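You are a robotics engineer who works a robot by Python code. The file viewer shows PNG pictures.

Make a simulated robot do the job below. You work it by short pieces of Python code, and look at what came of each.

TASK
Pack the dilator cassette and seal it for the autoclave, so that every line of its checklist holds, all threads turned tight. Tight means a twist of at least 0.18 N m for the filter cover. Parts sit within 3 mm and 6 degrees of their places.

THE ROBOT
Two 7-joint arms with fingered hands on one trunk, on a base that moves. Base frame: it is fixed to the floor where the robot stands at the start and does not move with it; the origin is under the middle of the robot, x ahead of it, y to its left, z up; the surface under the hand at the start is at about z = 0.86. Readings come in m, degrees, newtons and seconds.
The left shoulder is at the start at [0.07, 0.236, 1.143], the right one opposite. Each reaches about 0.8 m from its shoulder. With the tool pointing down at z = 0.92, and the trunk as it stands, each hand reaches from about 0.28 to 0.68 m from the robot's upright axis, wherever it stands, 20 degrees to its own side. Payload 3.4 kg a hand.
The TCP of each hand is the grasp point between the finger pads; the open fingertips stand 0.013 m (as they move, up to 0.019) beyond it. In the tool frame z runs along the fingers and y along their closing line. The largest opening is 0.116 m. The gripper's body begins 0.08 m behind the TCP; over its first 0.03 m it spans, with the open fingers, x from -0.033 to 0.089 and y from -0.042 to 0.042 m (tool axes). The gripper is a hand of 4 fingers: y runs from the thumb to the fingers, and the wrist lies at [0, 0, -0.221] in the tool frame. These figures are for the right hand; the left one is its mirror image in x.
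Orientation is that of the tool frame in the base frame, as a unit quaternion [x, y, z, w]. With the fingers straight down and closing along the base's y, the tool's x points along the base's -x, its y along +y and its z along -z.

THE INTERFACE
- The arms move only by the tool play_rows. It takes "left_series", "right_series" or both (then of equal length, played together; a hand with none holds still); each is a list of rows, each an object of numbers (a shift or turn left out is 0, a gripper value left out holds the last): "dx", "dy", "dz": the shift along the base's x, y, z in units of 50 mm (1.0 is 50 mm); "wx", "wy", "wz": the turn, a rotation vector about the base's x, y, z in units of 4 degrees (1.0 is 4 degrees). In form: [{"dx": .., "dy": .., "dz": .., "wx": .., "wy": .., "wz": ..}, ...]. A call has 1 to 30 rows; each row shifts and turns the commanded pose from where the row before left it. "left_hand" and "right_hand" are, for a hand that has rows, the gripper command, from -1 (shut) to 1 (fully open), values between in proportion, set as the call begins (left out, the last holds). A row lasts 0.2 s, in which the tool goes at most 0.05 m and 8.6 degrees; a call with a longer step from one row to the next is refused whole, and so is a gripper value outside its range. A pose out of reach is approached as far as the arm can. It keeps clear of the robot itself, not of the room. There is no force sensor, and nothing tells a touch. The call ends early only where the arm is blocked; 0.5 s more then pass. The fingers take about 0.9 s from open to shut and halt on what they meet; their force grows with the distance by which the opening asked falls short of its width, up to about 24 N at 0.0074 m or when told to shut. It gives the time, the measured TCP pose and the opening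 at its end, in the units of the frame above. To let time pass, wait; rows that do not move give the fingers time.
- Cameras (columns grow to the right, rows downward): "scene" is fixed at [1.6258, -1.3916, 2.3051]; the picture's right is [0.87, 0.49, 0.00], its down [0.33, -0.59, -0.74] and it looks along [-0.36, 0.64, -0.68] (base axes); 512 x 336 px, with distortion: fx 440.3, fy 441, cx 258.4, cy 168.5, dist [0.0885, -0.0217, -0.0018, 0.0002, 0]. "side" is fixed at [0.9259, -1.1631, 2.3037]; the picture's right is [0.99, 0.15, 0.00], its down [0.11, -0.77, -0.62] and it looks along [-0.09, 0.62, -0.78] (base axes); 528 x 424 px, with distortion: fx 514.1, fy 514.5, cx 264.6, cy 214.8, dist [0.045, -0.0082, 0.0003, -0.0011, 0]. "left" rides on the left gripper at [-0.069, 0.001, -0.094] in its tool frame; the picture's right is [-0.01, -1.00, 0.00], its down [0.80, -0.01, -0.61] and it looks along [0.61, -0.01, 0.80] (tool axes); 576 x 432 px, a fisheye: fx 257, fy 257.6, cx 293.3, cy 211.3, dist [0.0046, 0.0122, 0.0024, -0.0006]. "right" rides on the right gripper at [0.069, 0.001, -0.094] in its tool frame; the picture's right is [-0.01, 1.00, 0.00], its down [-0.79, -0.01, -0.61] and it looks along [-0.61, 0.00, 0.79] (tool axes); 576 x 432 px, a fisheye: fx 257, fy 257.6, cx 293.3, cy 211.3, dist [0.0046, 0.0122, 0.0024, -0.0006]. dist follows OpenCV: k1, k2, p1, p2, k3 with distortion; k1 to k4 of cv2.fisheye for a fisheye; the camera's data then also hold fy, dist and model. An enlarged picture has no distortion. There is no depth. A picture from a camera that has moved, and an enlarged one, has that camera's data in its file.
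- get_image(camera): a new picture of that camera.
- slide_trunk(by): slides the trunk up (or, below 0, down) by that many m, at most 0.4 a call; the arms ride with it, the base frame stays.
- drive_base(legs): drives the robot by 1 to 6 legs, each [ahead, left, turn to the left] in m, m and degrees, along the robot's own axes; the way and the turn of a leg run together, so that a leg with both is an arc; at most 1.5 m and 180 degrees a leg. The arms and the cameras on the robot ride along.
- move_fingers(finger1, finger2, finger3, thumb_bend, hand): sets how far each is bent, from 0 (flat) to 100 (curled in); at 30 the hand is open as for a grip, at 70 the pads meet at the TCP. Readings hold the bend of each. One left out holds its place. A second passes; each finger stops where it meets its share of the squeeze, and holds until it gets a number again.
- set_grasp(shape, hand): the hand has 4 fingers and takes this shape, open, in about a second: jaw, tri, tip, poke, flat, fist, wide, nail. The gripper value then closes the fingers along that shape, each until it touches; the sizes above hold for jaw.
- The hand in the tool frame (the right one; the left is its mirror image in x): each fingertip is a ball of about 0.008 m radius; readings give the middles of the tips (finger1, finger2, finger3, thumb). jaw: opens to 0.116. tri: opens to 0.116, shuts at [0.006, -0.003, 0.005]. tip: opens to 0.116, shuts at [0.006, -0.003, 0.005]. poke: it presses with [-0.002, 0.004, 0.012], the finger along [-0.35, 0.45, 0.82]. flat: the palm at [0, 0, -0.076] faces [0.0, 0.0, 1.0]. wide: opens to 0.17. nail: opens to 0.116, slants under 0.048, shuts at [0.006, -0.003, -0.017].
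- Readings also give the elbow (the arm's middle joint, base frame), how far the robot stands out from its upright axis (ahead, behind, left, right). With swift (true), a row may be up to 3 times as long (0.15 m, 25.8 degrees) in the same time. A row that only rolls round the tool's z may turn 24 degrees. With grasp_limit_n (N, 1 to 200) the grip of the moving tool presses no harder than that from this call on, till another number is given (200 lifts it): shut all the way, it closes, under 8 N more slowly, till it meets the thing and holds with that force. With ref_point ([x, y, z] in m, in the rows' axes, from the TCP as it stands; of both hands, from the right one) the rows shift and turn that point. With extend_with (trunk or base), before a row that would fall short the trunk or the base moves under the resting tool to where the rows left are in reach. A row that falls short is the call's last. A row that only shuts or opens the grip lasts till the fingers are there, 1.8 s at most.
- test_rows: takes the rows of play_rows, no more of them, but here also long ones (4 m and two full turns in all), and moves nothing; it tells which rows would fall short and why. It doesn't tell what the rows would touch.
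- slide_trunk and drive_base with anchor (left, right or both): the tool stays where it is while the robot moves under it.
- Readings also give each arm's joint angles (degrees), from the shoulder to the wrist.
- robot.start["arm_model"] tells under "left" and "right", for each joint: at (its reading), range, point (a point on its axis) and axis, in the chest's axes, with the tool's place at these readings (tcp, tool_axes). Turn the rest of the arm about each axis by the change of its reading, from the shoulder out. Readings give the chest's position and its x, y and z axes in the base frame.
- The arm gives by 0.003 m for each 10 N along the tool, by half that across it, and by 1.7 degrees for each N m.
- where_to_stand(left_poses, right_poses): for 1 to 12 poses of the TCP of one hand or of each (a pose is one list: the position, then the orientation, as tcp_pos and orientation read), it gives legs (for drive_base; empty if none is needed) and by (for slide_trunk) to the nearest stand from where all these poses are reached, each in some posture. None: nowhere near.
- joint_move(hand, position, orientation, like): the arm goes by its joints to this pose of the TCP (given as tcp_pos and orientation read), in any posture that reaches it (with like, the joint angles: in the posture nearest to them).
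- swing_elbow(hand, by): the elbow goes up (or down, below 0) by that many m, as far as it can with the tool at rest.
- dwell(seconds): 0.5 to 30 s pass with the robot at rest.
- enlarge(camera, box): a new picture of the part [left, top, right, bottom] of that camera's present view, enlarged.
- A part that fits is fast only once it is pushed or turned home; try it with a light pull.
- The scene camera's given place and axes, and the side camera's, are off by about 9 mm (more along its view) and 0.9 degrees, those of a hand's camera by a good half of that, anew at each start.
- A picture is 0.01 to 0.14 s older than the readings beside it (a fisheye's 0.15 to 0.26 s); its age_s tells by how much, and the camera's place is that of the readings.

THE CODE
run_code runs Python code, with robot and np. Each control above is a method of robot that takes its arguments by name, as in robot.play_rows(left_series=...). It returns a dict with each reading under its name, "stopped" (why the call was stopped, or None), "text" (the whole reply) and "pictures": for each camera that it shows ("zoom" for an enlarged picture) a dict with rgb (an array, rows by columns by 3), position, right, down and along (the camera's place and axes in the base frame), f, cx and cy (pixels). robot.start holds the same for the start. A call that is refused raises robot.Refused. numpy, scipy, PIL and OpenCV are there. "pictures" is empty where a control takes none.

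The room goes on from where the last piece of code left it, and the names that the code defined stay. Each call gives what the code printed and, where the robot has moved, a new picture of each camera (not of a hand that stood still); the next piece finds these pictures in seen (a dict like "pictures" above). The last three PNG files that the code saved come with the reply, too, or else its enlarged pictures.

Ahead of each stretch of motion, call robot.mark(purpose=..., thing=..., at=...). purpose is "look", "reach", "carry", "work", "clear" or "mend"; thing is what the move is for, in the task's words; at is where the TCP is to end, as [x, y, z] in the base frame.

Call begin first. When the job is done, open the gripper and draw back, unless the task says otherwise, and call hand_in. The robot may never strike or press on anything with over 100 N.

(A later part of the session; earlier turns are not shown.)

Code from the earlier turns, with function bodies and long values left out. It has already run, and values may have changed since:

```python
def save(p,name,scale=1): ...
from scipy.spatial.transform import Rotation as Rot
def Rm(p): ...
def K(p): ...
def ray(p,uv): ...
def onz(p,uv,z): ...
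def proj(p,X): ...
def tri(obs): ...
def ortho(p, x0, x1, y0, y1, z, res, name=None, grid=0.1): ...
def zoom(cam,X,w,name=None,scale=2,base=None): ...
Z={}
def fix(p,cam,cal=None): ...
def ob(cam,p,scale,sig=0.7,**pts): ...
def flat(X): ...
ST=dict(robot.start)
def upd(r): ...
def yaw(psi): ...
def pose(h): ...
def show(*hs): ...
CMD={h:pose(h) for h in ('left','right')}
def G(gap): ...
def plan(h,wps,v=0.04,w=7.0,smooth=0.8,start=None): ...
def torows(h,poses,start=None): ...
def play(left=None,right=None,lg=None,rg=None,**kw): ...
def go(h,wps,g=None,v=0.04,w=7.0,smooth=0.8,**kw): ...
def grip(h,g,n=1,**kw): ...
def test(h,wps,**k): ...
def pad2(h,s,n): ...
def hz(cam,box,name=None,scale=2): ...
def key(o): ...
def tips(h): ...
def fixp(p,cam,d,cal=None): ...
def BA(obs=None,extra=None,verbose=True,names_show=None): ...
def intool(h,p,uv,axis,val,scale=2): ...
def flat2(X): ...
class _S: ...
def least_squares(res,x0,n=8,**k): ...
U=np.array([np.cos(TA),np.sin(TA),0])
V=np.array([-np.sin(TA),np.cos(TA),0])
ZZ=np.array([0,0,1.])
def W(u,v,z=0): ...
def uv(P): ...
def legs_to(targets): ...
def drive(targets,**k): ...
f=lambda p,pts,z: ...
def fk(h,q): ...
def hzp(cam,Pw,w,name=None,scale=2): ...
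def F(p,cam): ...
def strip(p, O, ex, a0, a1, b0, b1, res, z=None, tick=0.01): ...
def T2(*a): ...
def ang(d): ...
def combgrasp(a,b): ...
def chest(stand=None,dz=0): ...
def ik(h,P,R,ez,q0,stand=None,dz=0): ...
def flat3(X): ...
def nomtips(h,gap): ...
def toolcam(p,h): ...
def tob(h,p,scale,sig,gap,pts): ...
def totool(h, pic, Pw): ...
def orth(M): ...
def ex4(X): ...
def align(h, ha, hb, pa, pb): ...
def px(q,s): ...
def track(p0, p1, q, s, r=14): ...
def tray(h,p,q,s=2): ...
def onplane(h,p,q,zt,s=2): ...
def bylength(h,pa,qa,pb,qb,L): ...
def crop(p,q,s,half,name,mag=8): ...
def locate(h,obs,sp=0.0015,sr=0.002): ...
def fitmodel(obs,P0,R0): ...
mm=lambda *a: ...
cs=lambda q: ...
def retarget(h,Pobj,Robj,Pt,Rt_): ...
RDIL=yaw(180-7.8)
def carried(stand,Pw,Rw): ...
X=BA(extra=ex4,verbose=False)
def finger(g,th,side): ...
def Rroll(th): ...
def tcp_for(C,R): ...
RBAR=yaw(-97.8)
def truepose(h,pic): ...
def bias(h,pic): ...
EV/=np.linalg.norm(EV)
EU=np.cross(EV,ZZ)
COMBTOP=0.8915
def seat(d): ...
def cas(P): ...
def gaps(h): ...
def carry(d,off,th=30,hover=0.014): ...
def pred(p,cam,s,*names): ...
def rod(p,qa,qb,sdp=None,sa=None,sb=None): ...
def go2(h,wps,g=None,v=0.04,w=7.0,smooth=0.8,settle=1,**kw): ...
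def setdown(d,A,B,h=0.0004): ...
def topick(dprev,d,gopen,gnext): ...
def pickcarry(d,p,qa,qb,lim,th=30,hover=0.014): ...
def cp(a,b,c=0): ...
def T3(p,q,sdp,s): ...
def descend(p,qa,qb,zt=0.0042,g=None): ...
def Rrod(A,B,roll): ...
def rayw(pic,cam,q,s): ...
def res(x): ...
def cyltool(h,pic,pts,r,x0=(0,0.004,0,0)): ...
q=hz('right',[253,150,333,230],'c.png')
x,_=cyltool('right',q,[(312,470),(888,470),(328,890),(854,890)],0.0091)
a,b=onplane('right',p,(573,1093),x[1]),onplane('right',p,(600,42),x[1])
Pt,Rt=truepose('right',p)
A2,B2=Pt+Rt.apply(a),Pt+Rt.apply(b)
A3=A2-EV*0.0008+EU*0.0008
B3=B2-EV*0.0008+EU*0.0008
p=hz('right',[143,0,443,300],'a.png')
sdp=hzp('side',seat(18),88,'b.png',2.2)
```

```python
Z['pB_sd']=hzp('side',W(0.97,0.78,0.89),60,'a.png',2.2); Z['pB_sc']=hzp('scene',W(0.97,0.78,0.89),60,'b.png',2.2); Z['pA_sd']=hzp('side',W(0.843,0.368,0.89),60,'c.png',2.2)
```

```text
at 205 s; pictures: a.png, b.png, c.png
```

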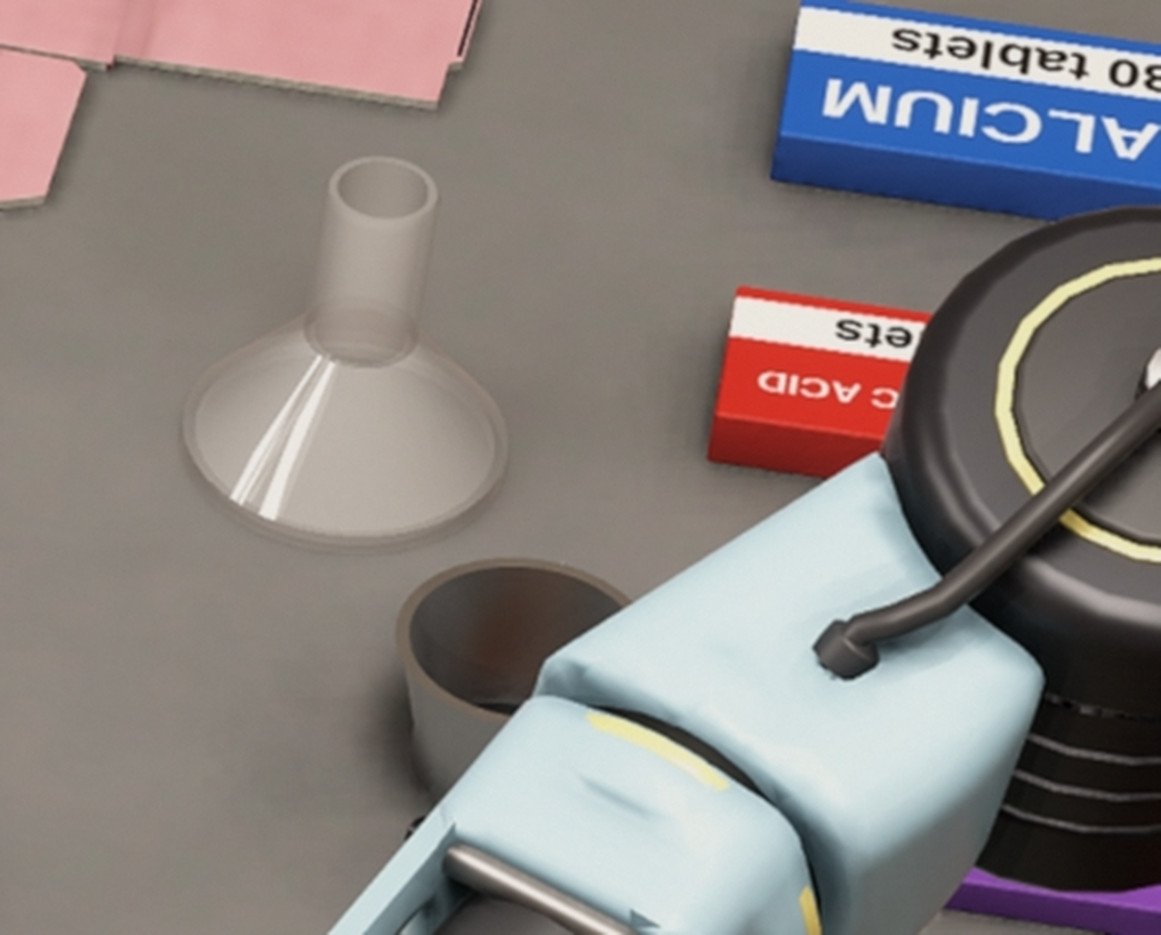

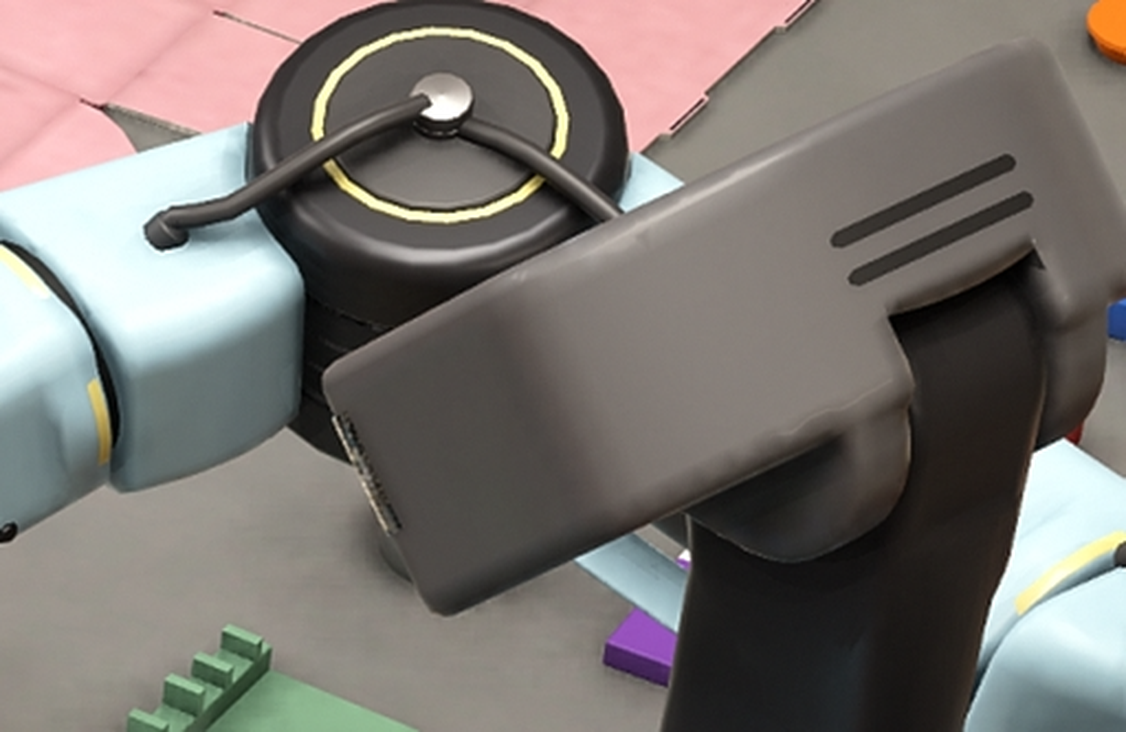

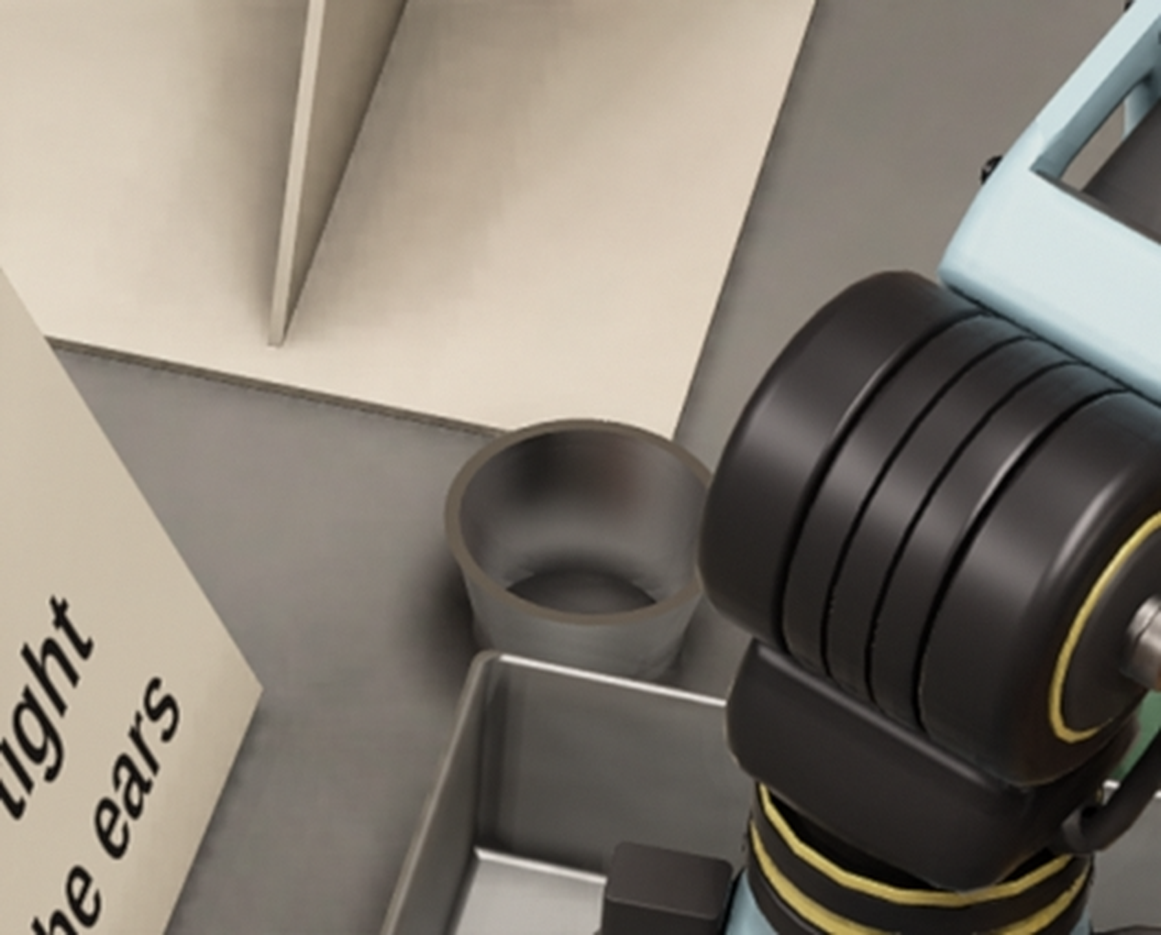

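```python
def circfit(obs,x0,fixz=None,fixr=None):
    """obs: (pic,cam,scale,[pixels]); horizontal circle"""
    FF=[(F(a,c),np.array([px(q,s) for q in qs]),1.0 if c in('left','right') else 0.7) for a,c,s,qs in obs]
    def res(x):
        z=x[2] if fixz is None else fixz; r=x[3] if fixr is None else fixr
        return np.r_[np.concatenate([w*(np.linalg.norm(np.atleast_2d(onz(f,q,z))[:,:2]-x[:2],axis=1)-r)*1000 for f,q,w in FF]),(x[2]-z)*1000,(x[3]-r)*1000]
    s=least_squares(res,x0); x=s.x; print('centre',uv(x[:3]).round(4),'dia',round(2000*x[3],1),'rms',round(float(np.sqrt(np.mean(s.fun**2))),2)); return x
pB=circfit([(Z['pB_r3'],'right',2,[(310,520),(330,470),(400,433),(480,425),(600,442),(700,474),(800,523),(890,593),(830,828),(760,828),(650,806),(550,773),(450,711),(360,630),(322,570)]),
 (Z['pB_r4'],'right',2,[(296,490),(320,437),(380,408),(450,401),(560,413),(680,447),(780,495),(880,568),(935,625),(900,762),(810,773),(700,763),(600,737),(500,694),(400,630),(330,564)]),
 (Z['pB_sd'],'side',2.2,[(396,635),(410,597),(455,567),(520,558),(580,569),(625,596),(410,675),(450,704),(500,719)])],np.r_[W(0.98,0.745,0.9),0.027])
pA=circfit([(Z['pA_r3'],'right',2,[(229,570),(260,521),(350,474),(450,444),(550,433),(630,440),(677,478),(650,520),(560,565),(450,596),(350,612),(270,606)]),
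 (Z['pA_sd'],'side',2.2,[(445,515),(460,470),(510,433),(580,419),(650,430),(700,462),(460,563),(510,606),(590,625),(660,614),(700,588)])],np.r_[W(0.843,0.368,0.9),0.027])
print('base B'); circfit([(Z['pB_r3'],'right',2,[(720,296),(790,286),(870,301),(965,348)]),(Z['pB_r4'],'right',2,[(720,257),(800,247),(900,272),(1010,340)])],np.r_[pB[:2],0.862,0.02],fixz=0.862)
for nm,qs in [('ring1',[(423,112),(445,62),(510,38),(575,55),(604,105),(585,155),(435,148)]),('ring2',[(770,185),(795,135),(862,112),(930,133),(954,185),(930,237),(783,222)])]:
    print(nm); circfit([(Z['rings_side'],'side',2.2,qs)],np.r_[W(0.9,0.25,0.873),0.025],fixz=0.873)
print('ring1 hand'); circfit([(Z['ring_r2'],'right',2,[(350,540),(380,475),(450,426),(560,383),(700,365),(830,372),(930,405),(372,605),(450,662),(560,693),(660,699),(780,688),(890,652)]),(Z['rings_side'],'side',2.2,[(423,112),(445,62),(510,38),(575,55),(604,105)])],np.r_[W(0.891,0.25,0.873),0.025])
print('funnel'); circfit([(Z['pB_sd'],'side',2.2,[(182,430),(210,490),(270,535),(360,548),(450,525),(500,475),(509,435)])],np.r_[W(0.93,0.85,0.864),0.035],fixz=0.864)
```

```text
Traceback (most recent call last):
  File "code121", line 8, in <module>
    pB=circfit([(Z['pB_r3'],'right',2,[(310,520),(330,470),(400,433),(480,425),(600,442),(700,474),(800,523),(890,593),(830,828),(760,828),(650,806),(550,773),(450,711),(360,630),(322,570)]),
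  File "code121", line 7, in circfit
    s=least_squares(res,x0); x=s.x; print('centre',uv(x[:3]).round(4),'dia',round(2000*x[3],1),'rms',round(float(np.sqrt(np.mean(s.fun**2))),2)); return x
                                                                                                                                 ^^^^^
AttributeError: '_S' object has no attribute 'fun'
at 205 s; pictures: none, as the robot has not moved
```

```python
def circfit(obs,x0,fixz=None,fixr=None):
    """obs: (pic,cam,scale,[pixels]); horizontal circle"""
    FF=[(F(a,c),np.array([px(q,s) for q in qs]),1.0 if c in('left','right') else 0.7) for a,c,s,qs in obs]
    def res(x):
        z=x[2] if fixz is None else fixz; r=x[3] if fixr is None else fixr
        return np.r_[np.concatenate([w*(np.linalg.norm(np.atleast_2d(onz(f,q,z))[:,:2]-x[:2],axis=1)-r)*1000 for f,q,w in FF]),(x[2]-z)*1000,(x[3]-r)*1000]
    x=least_squares(res,np.array(x0,float)).x; print('centre',uv(x[:3]).round(4),'dia',round(2000*x[3],1),'rms',round(float(np.sqrt(np.mean(res(x)**2))),2)); return x
pB=circfit([(Z['pB_r3'],'right',2,[(310,520),(330,470),(400,433),(480,425),(600,442),(700,474),(800,523),(890,593),(830,828),(760,828),(650,806),(550,773),(450,711),(360,630),(322,570)]),
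 (Z['pB_r4'],'right',2,[(296,490),(320,437),(380,408),(450,401),(560,413),(680,447),(780,495),(880,568),(935,625),(900,762),(810,773),(700,763),(600,737),(500,694),(400,630),(330,564)]),
 (Z['pB_sd'],'side',2.2,[(396,635),(410,597),(455,567),(520,558),(580,569),(625,596),(410,675),(450,704),(500,719)])],np.r_[W(0.98,0.745,0.9),0.027])
pA=circfit([(Z['pA_r3'],'right',2,[(229,570),(260,521),(350,474),(450,444),(550,433),(630,440),(677,478),(650,520),(560,565),(450,596),(350,612),(270,606)]),
 (Z['pA_sd'],'side',2.2,[(445,515),(460,470),(510,433),(580,419),(650,430),(700,462),(460,563),(510,606),(590,625),(660,614),(700,588)])],np.r_[W(0.843,0.368,0.9),0.027])
print('base B'); circfit([(Z['pB_r3'],'right',2,[(720,296),(790,286),(870,301),(965,348)]),(Z['pB_r4'],'right',2,[(720,257),(800,247),(900,272),(1010,340)])],np.r_[pB[:2],0.862,0.02],fixz=0.862)
RING={}
for nm,qs in [('ring1',[(423,112),(445,62),(510,38),(575,55),(604,105)]),('ring2',[(770,185),(795,135),(862,112),(930,133),(954,185)])]:
    print(nm); RING[nm]=circfit([(Z['rings_side'],'side',2.2,qs)],np.r_[W(0.9 if nm=='ring1' else 0.99,0.25,0.873),0.025],fixz=0.873)
print('ring1 hand'); circfit([(Z['ring_r2'],'right',2,[(350,540),(380,475),(450,426),(560,383),(700,365),(830,372),(930,405),(372,605),(450,662),(560,693),(660,699),(780,688),(890,652)]),(Z['rings_side'],'side',2.2,[(423,112),(445,62),(510,38),(575,55),(604,105)])],np.r_[W(0.891,0.25,0.873),0.025])
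print('funnel'); circfit([(Z['pB_sd'],'side',2.2,[(182,430),(210,490),(270,535),(360,548),(450,525),(500,475),(509,435)])],np.r_[W(0.93,0.85,0.864),0.035],fixz=0.864)
q=hz('right',[55,30,185,160],'a.png')
```

```text
centre [0.9673 0.7152 0.896 ] dia 56.8 rms 0.76
centre [0.8443 0.3505 0.8963] dia 57.1 rms 0.53
base B
centre [0.966  0.7157 0.862 ] dia 44.6 rms 0.4
ring1
centre [0.8909 0.254  0.873 ] dia 51.3 rms 0.32
ring2
centre [0.9908 0.254  0.873 ] dia 51.5 rms 0.49
ring1 hand
centre [0.8909 0.253  0.8747] dia 50.5 rms 0.24
funnel
centre [  49760.2959 -412463.7873       0.864 ] dia 830910379.1 rms 13.2
at 205 s; pictures: a.png
```

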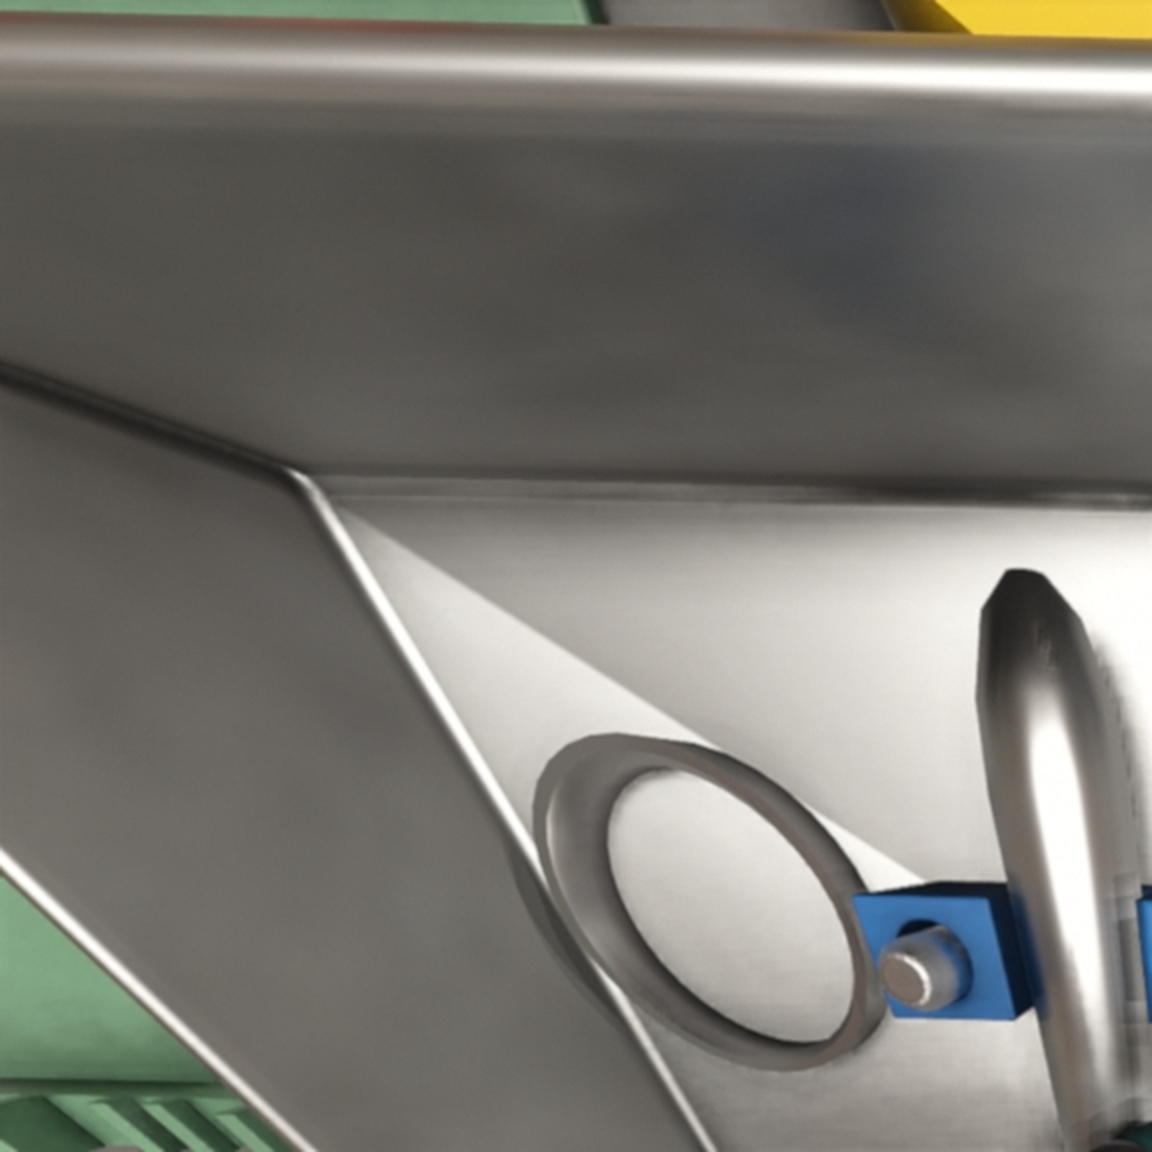

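```python
f=F(Z['pB_sd'],'side'); print('funnel base',[uv(onz(f,px(q,2.2),0.863)).round(3) for q in [(182,440),(509,445),(350,552)]])
c=(onz(f,px((182,440),2.2),0.863)+onz(f,px((509,445),2.2),0.863))/2
for z in (0.92,0.94,0.96): print(z,uv(onz(f,px((383,188),2.2),z)).round(3))
def Rcam(camdeg,lean=0,leandeg=None):
    """tool down, camera (right hand: tool +x) toward table angle camdeg; top of the hand leaning toward leandeg"""
    R=Rot.from_euler('z',camdeg,degrees=True)*RDIL
    if lean:
        d=U*np.cos(np.radians(leandeg))+V*np.sin(np.radians(leandeg)); R=Rot.from_rotvec(np.cross(ZZ,d)*np.radians(lean))*R
    return R
print(uv(RDIL.apply([1,0,0])),uv(RBAR.apply([-1,0,0])))
RB=Rcam(-10,9,80); TB=np.r_[pB[:2],0.890]
P,R=CMD['right']
wr=[(P+ZZ*0.03,None,0.02),(W(0.96,0.22,0.97),None),(W(0.975,0.66,0.98),RB),(TB-RB.apply([0,0,0.05]),None,0.03),(TB,None,0.02)]
r=test('right',wr)
print(ik('right',TB,RB,0.0,np.array(ST['right_joints'] if 'right_joints' in ST else ST['right_joint_angles'])) if any(k in ST for k in('right_joints','right_joint_angles')) else list(ST.keys()))
H1=(X['p1a']+X['p1b'])/2; H1[2]=0.935
wl=[(W(0.885,0.07,0.975),None),(H1+V*0.004+ZZ*0.02,None,0.03),(H1+V*0.003,None,0.02)]
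r=test('left',wl)
q=hz('left',[143,0,443,300],'a.png'); q=hz('left',[143,130,443,430],'b.png')
```

```text
funnel base [array([0.878, 0.801, 0.863]), array([0.95 , 0.821, 0.863]), array([0.922, 0.773, 0.863])]
0.92 [0.911 0.829 0.92 ]
0.94 [0.914 0.802 0.94 ]
0.96 [0.916 0.776 0.96 ]
[ 1. -0.  0.] [ 0. -1.  0.]
every row is in reach
right fingertips at the last pose, as now bent (base frame): [[1.07, 0.556, 0.888], [1.034, 0.568, 0.888], [1.044, 0.598, 0.883], [1.08, 0.586, 0.883]]
['stopped', 'text', 'time_s', 'left_tcp_pos', 'left_orientation', 'left_finger_gap', 'left_shape', 'left_bend', 'left_fingertips', 'left_joint angles', 'left_elbow', 'right_tcp_pos', 'right_orientation', 'right_finger_gap', 'right_shape', 'right_bend', 'right_fingertips', 'right_joint angles', 'right_elbow', 'trunk travel left (down, up)', 'robot x, y, heading', 'stands out', 'chest position', 'chest axes', 'pictures', 'arm_model', "left joints allow a turn about the tool's z of", 'cut short', "right joints allow a turn about the tool's z of"]
every row is in reach
left fingertips at the last pose, as now bent (base frame): [[0.906, -0.046, 0.93], [0.911, -0.008, 0.93], [0.888, -0.005, 0.93], [0.883, -0.043, 0.93]]
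at 205 s; pictures: scene, side, a.png, b.png
```

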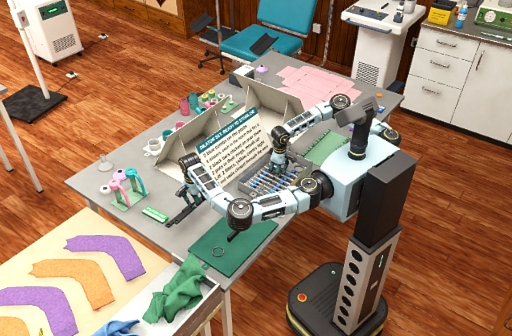

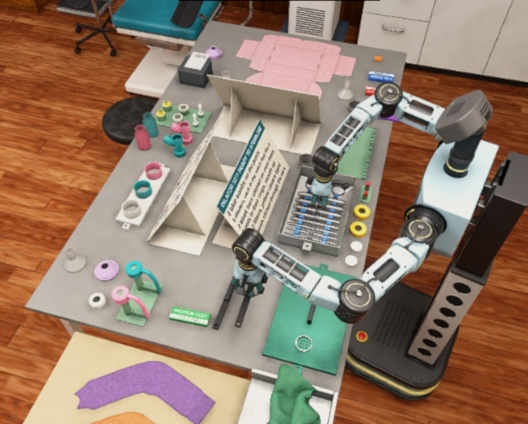

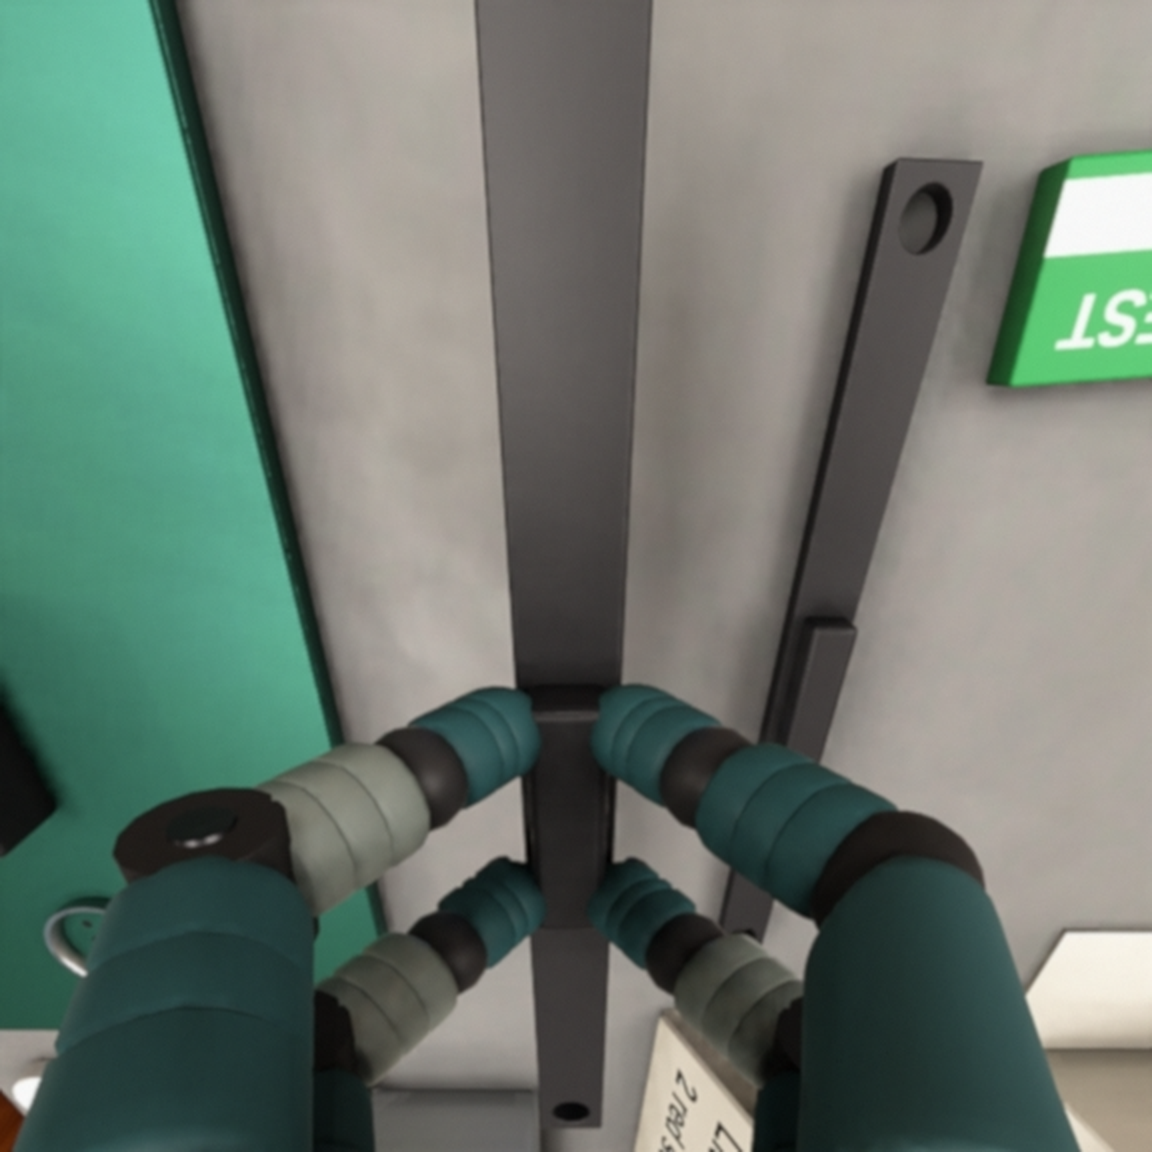

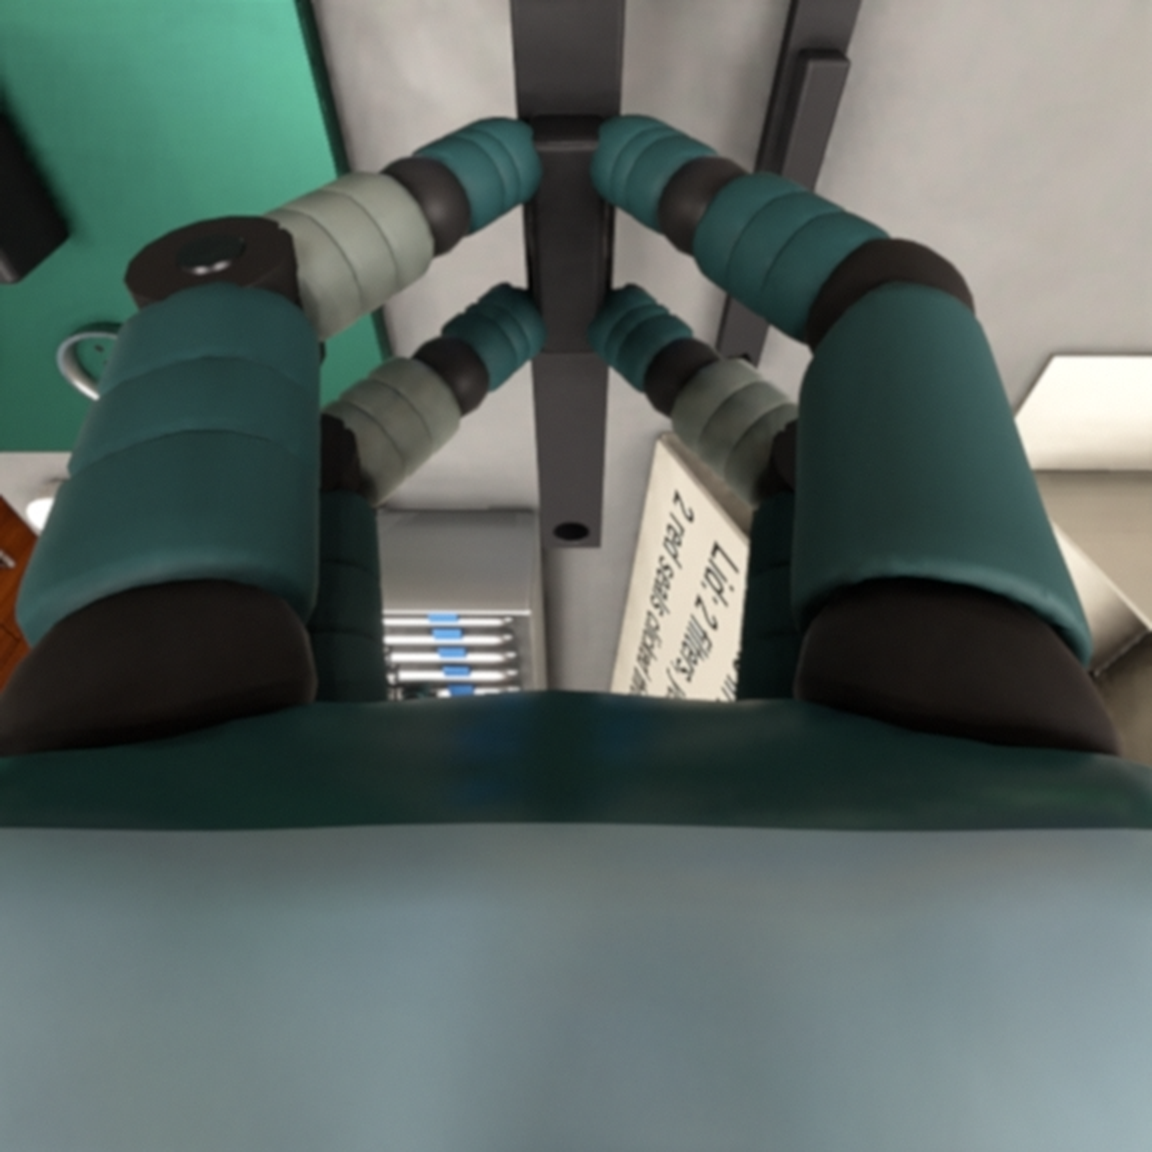

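```python
H1=(X['p1a']+X['p1b'])/2; H1[2]=0.9315
robot.mark(purpose='carry',thing='black bar',at=[float(v_) for v_ in H1])
RBAR1=Rot.from_euler('z',ang(X['p1b']-X['p1a'])-ang(RBAR.apply([1,0,0])),degrees=True)*RBAR; print(np.degrees((RBAR1*RBAR.inv()).as_rotvec()))
P,R=CMD['right']
sr=plan('right',[(P+ZZ*0.03,None,0.02),(W(0.96,0.23,0.97),None),(W(0.978,0.67,0.985),RB),(TB-RB.apply([0,0,0.06]),None,0.03)])
sl=plan('left',[(W(0.885,0.06,0.975),RBAR1),(H1+V*0.004+ZZ*0.018,None,0.03),(H1+V*0.003,None,0.015)])
sl=[CMD['left']]*3+sl+[sl[-1]]; print(len(sl),len(sr))
play(left=sl,right=sr)
pa=hz('left',[243,0,343,60],'a.png'); pb=hz('left',[253,240,333,320],'b.png'); sdp=hzp('side',H1-ZZ*0.02,100,'c.png',2.2)
```

```text
[0.     0.     0.1481]
18 19
  left at [ 0.8984 -0.0265  0.9302] err mm [ 0.7 -1.6 -1.3] deg [-0.09 -0.08  0.11] gap 0.0096
  right at [1.0591 0.5878 0.9502] err mm [0.9 1.6 0.9] deg [ 0.05 -0.05 -0.31] gap 0.0202
at 211 s; pictures: scene, right, left, side, a.png, b.png, c.png
```

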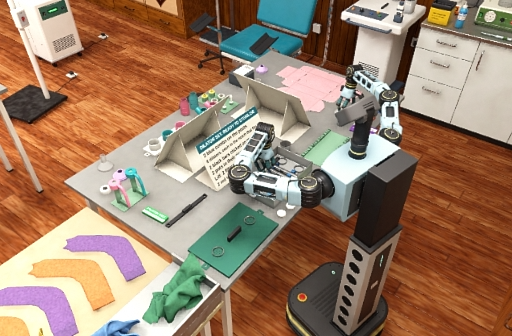

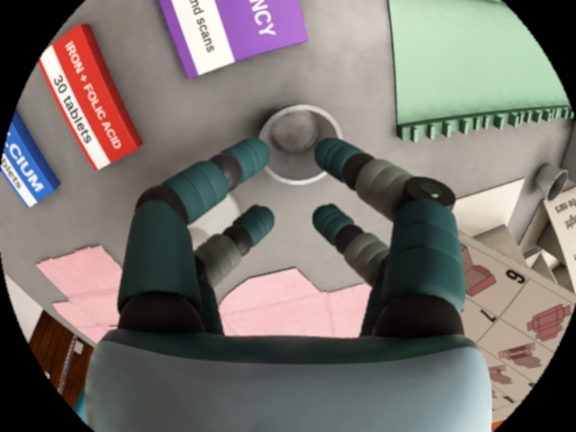

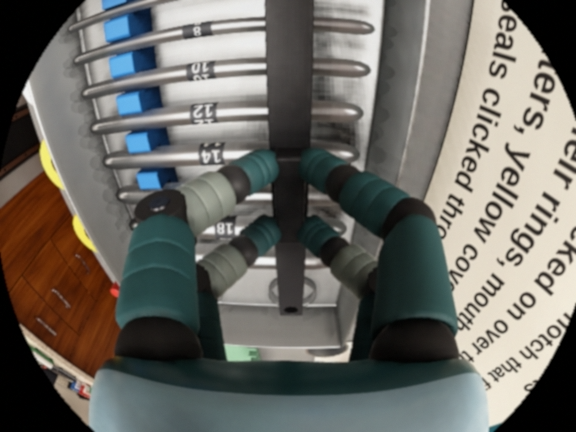

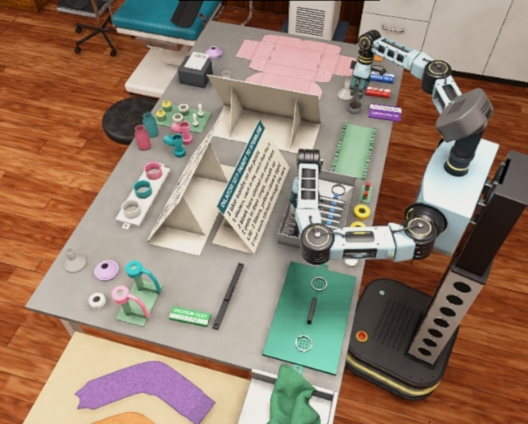

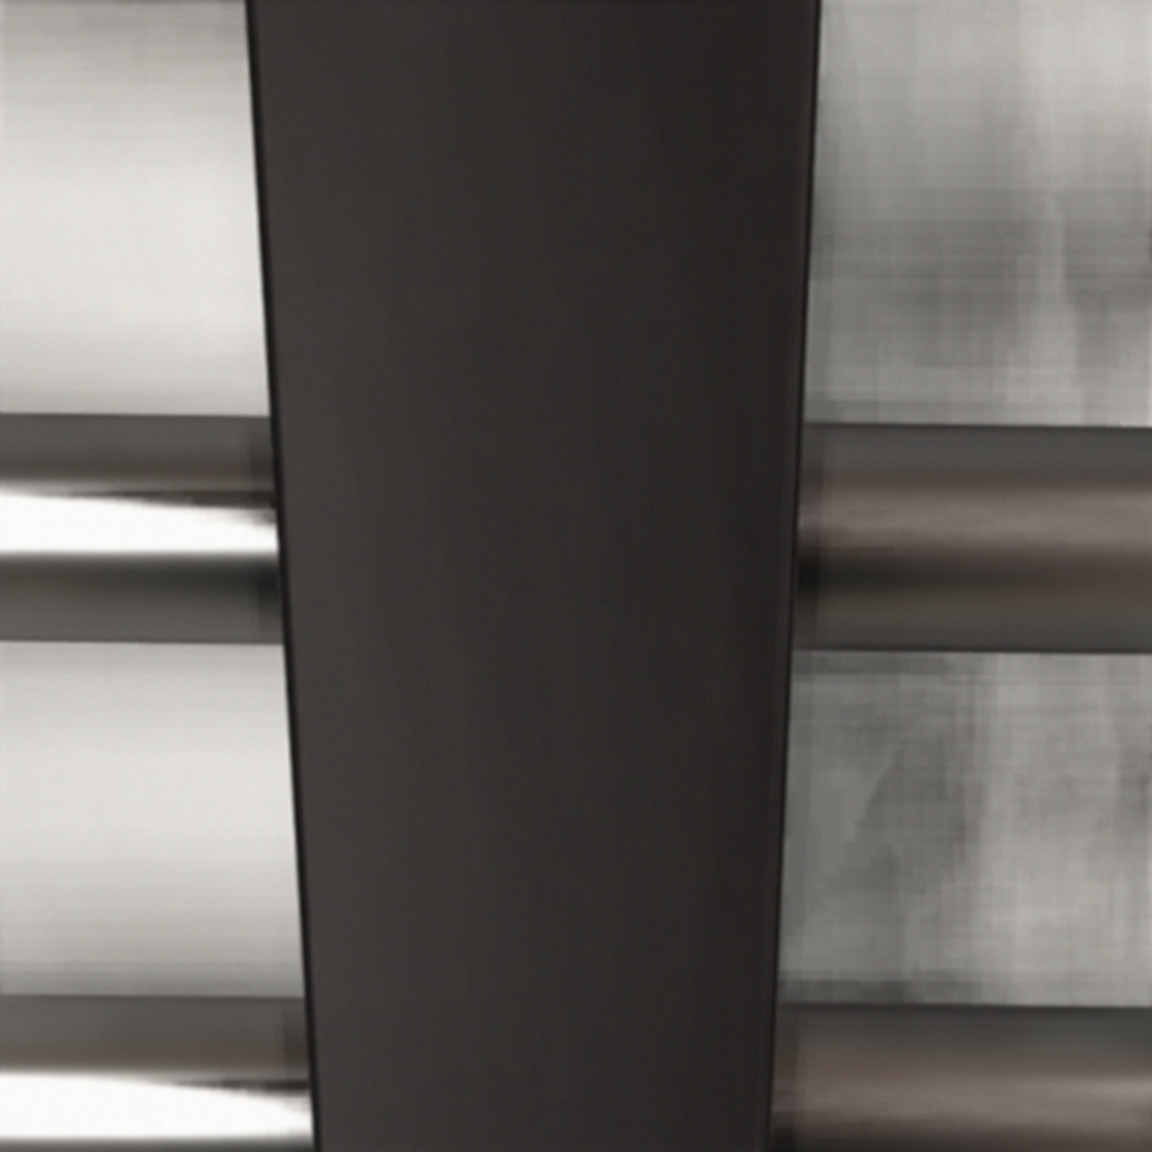

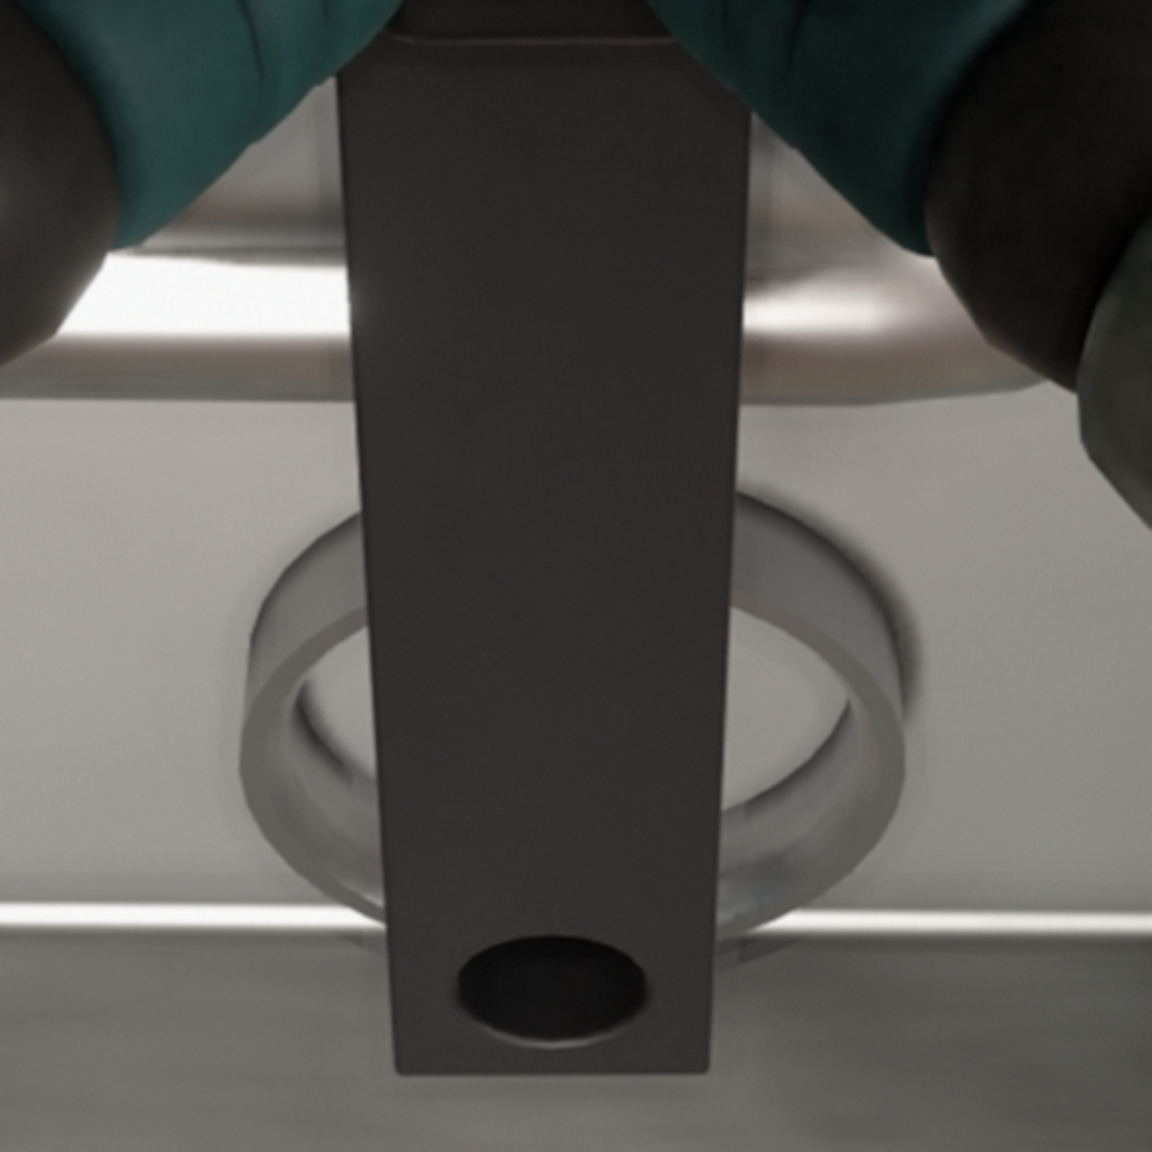

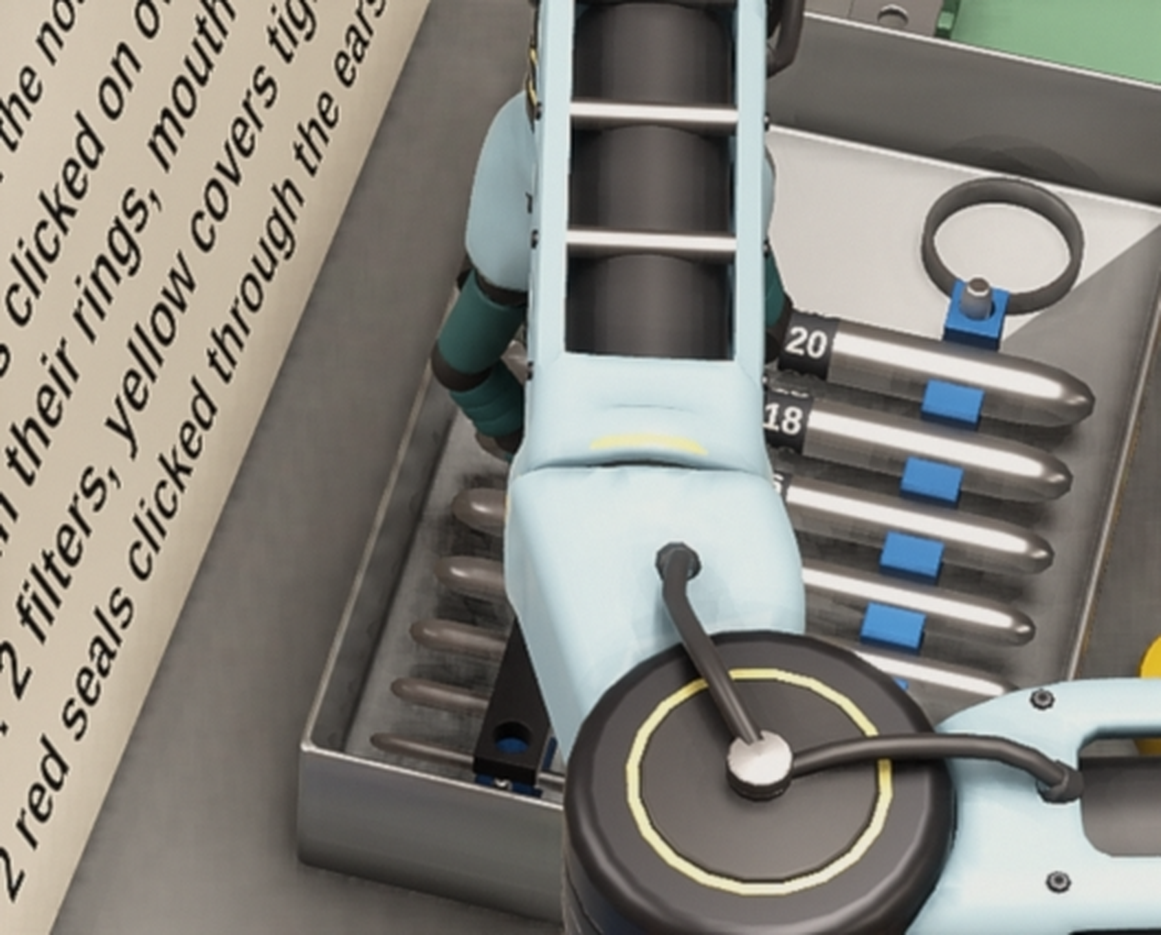

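```python
pw=hz('left',[0,100,130,300],'a.png'); pw2=hz('left',[143,0,443,100],'b.png'); sc=hzp('scene',H1-ZZ*0.02,90,'c.png',2.2)
```

```text
at 211 s; pictures: a.png, b.png, c.png
```

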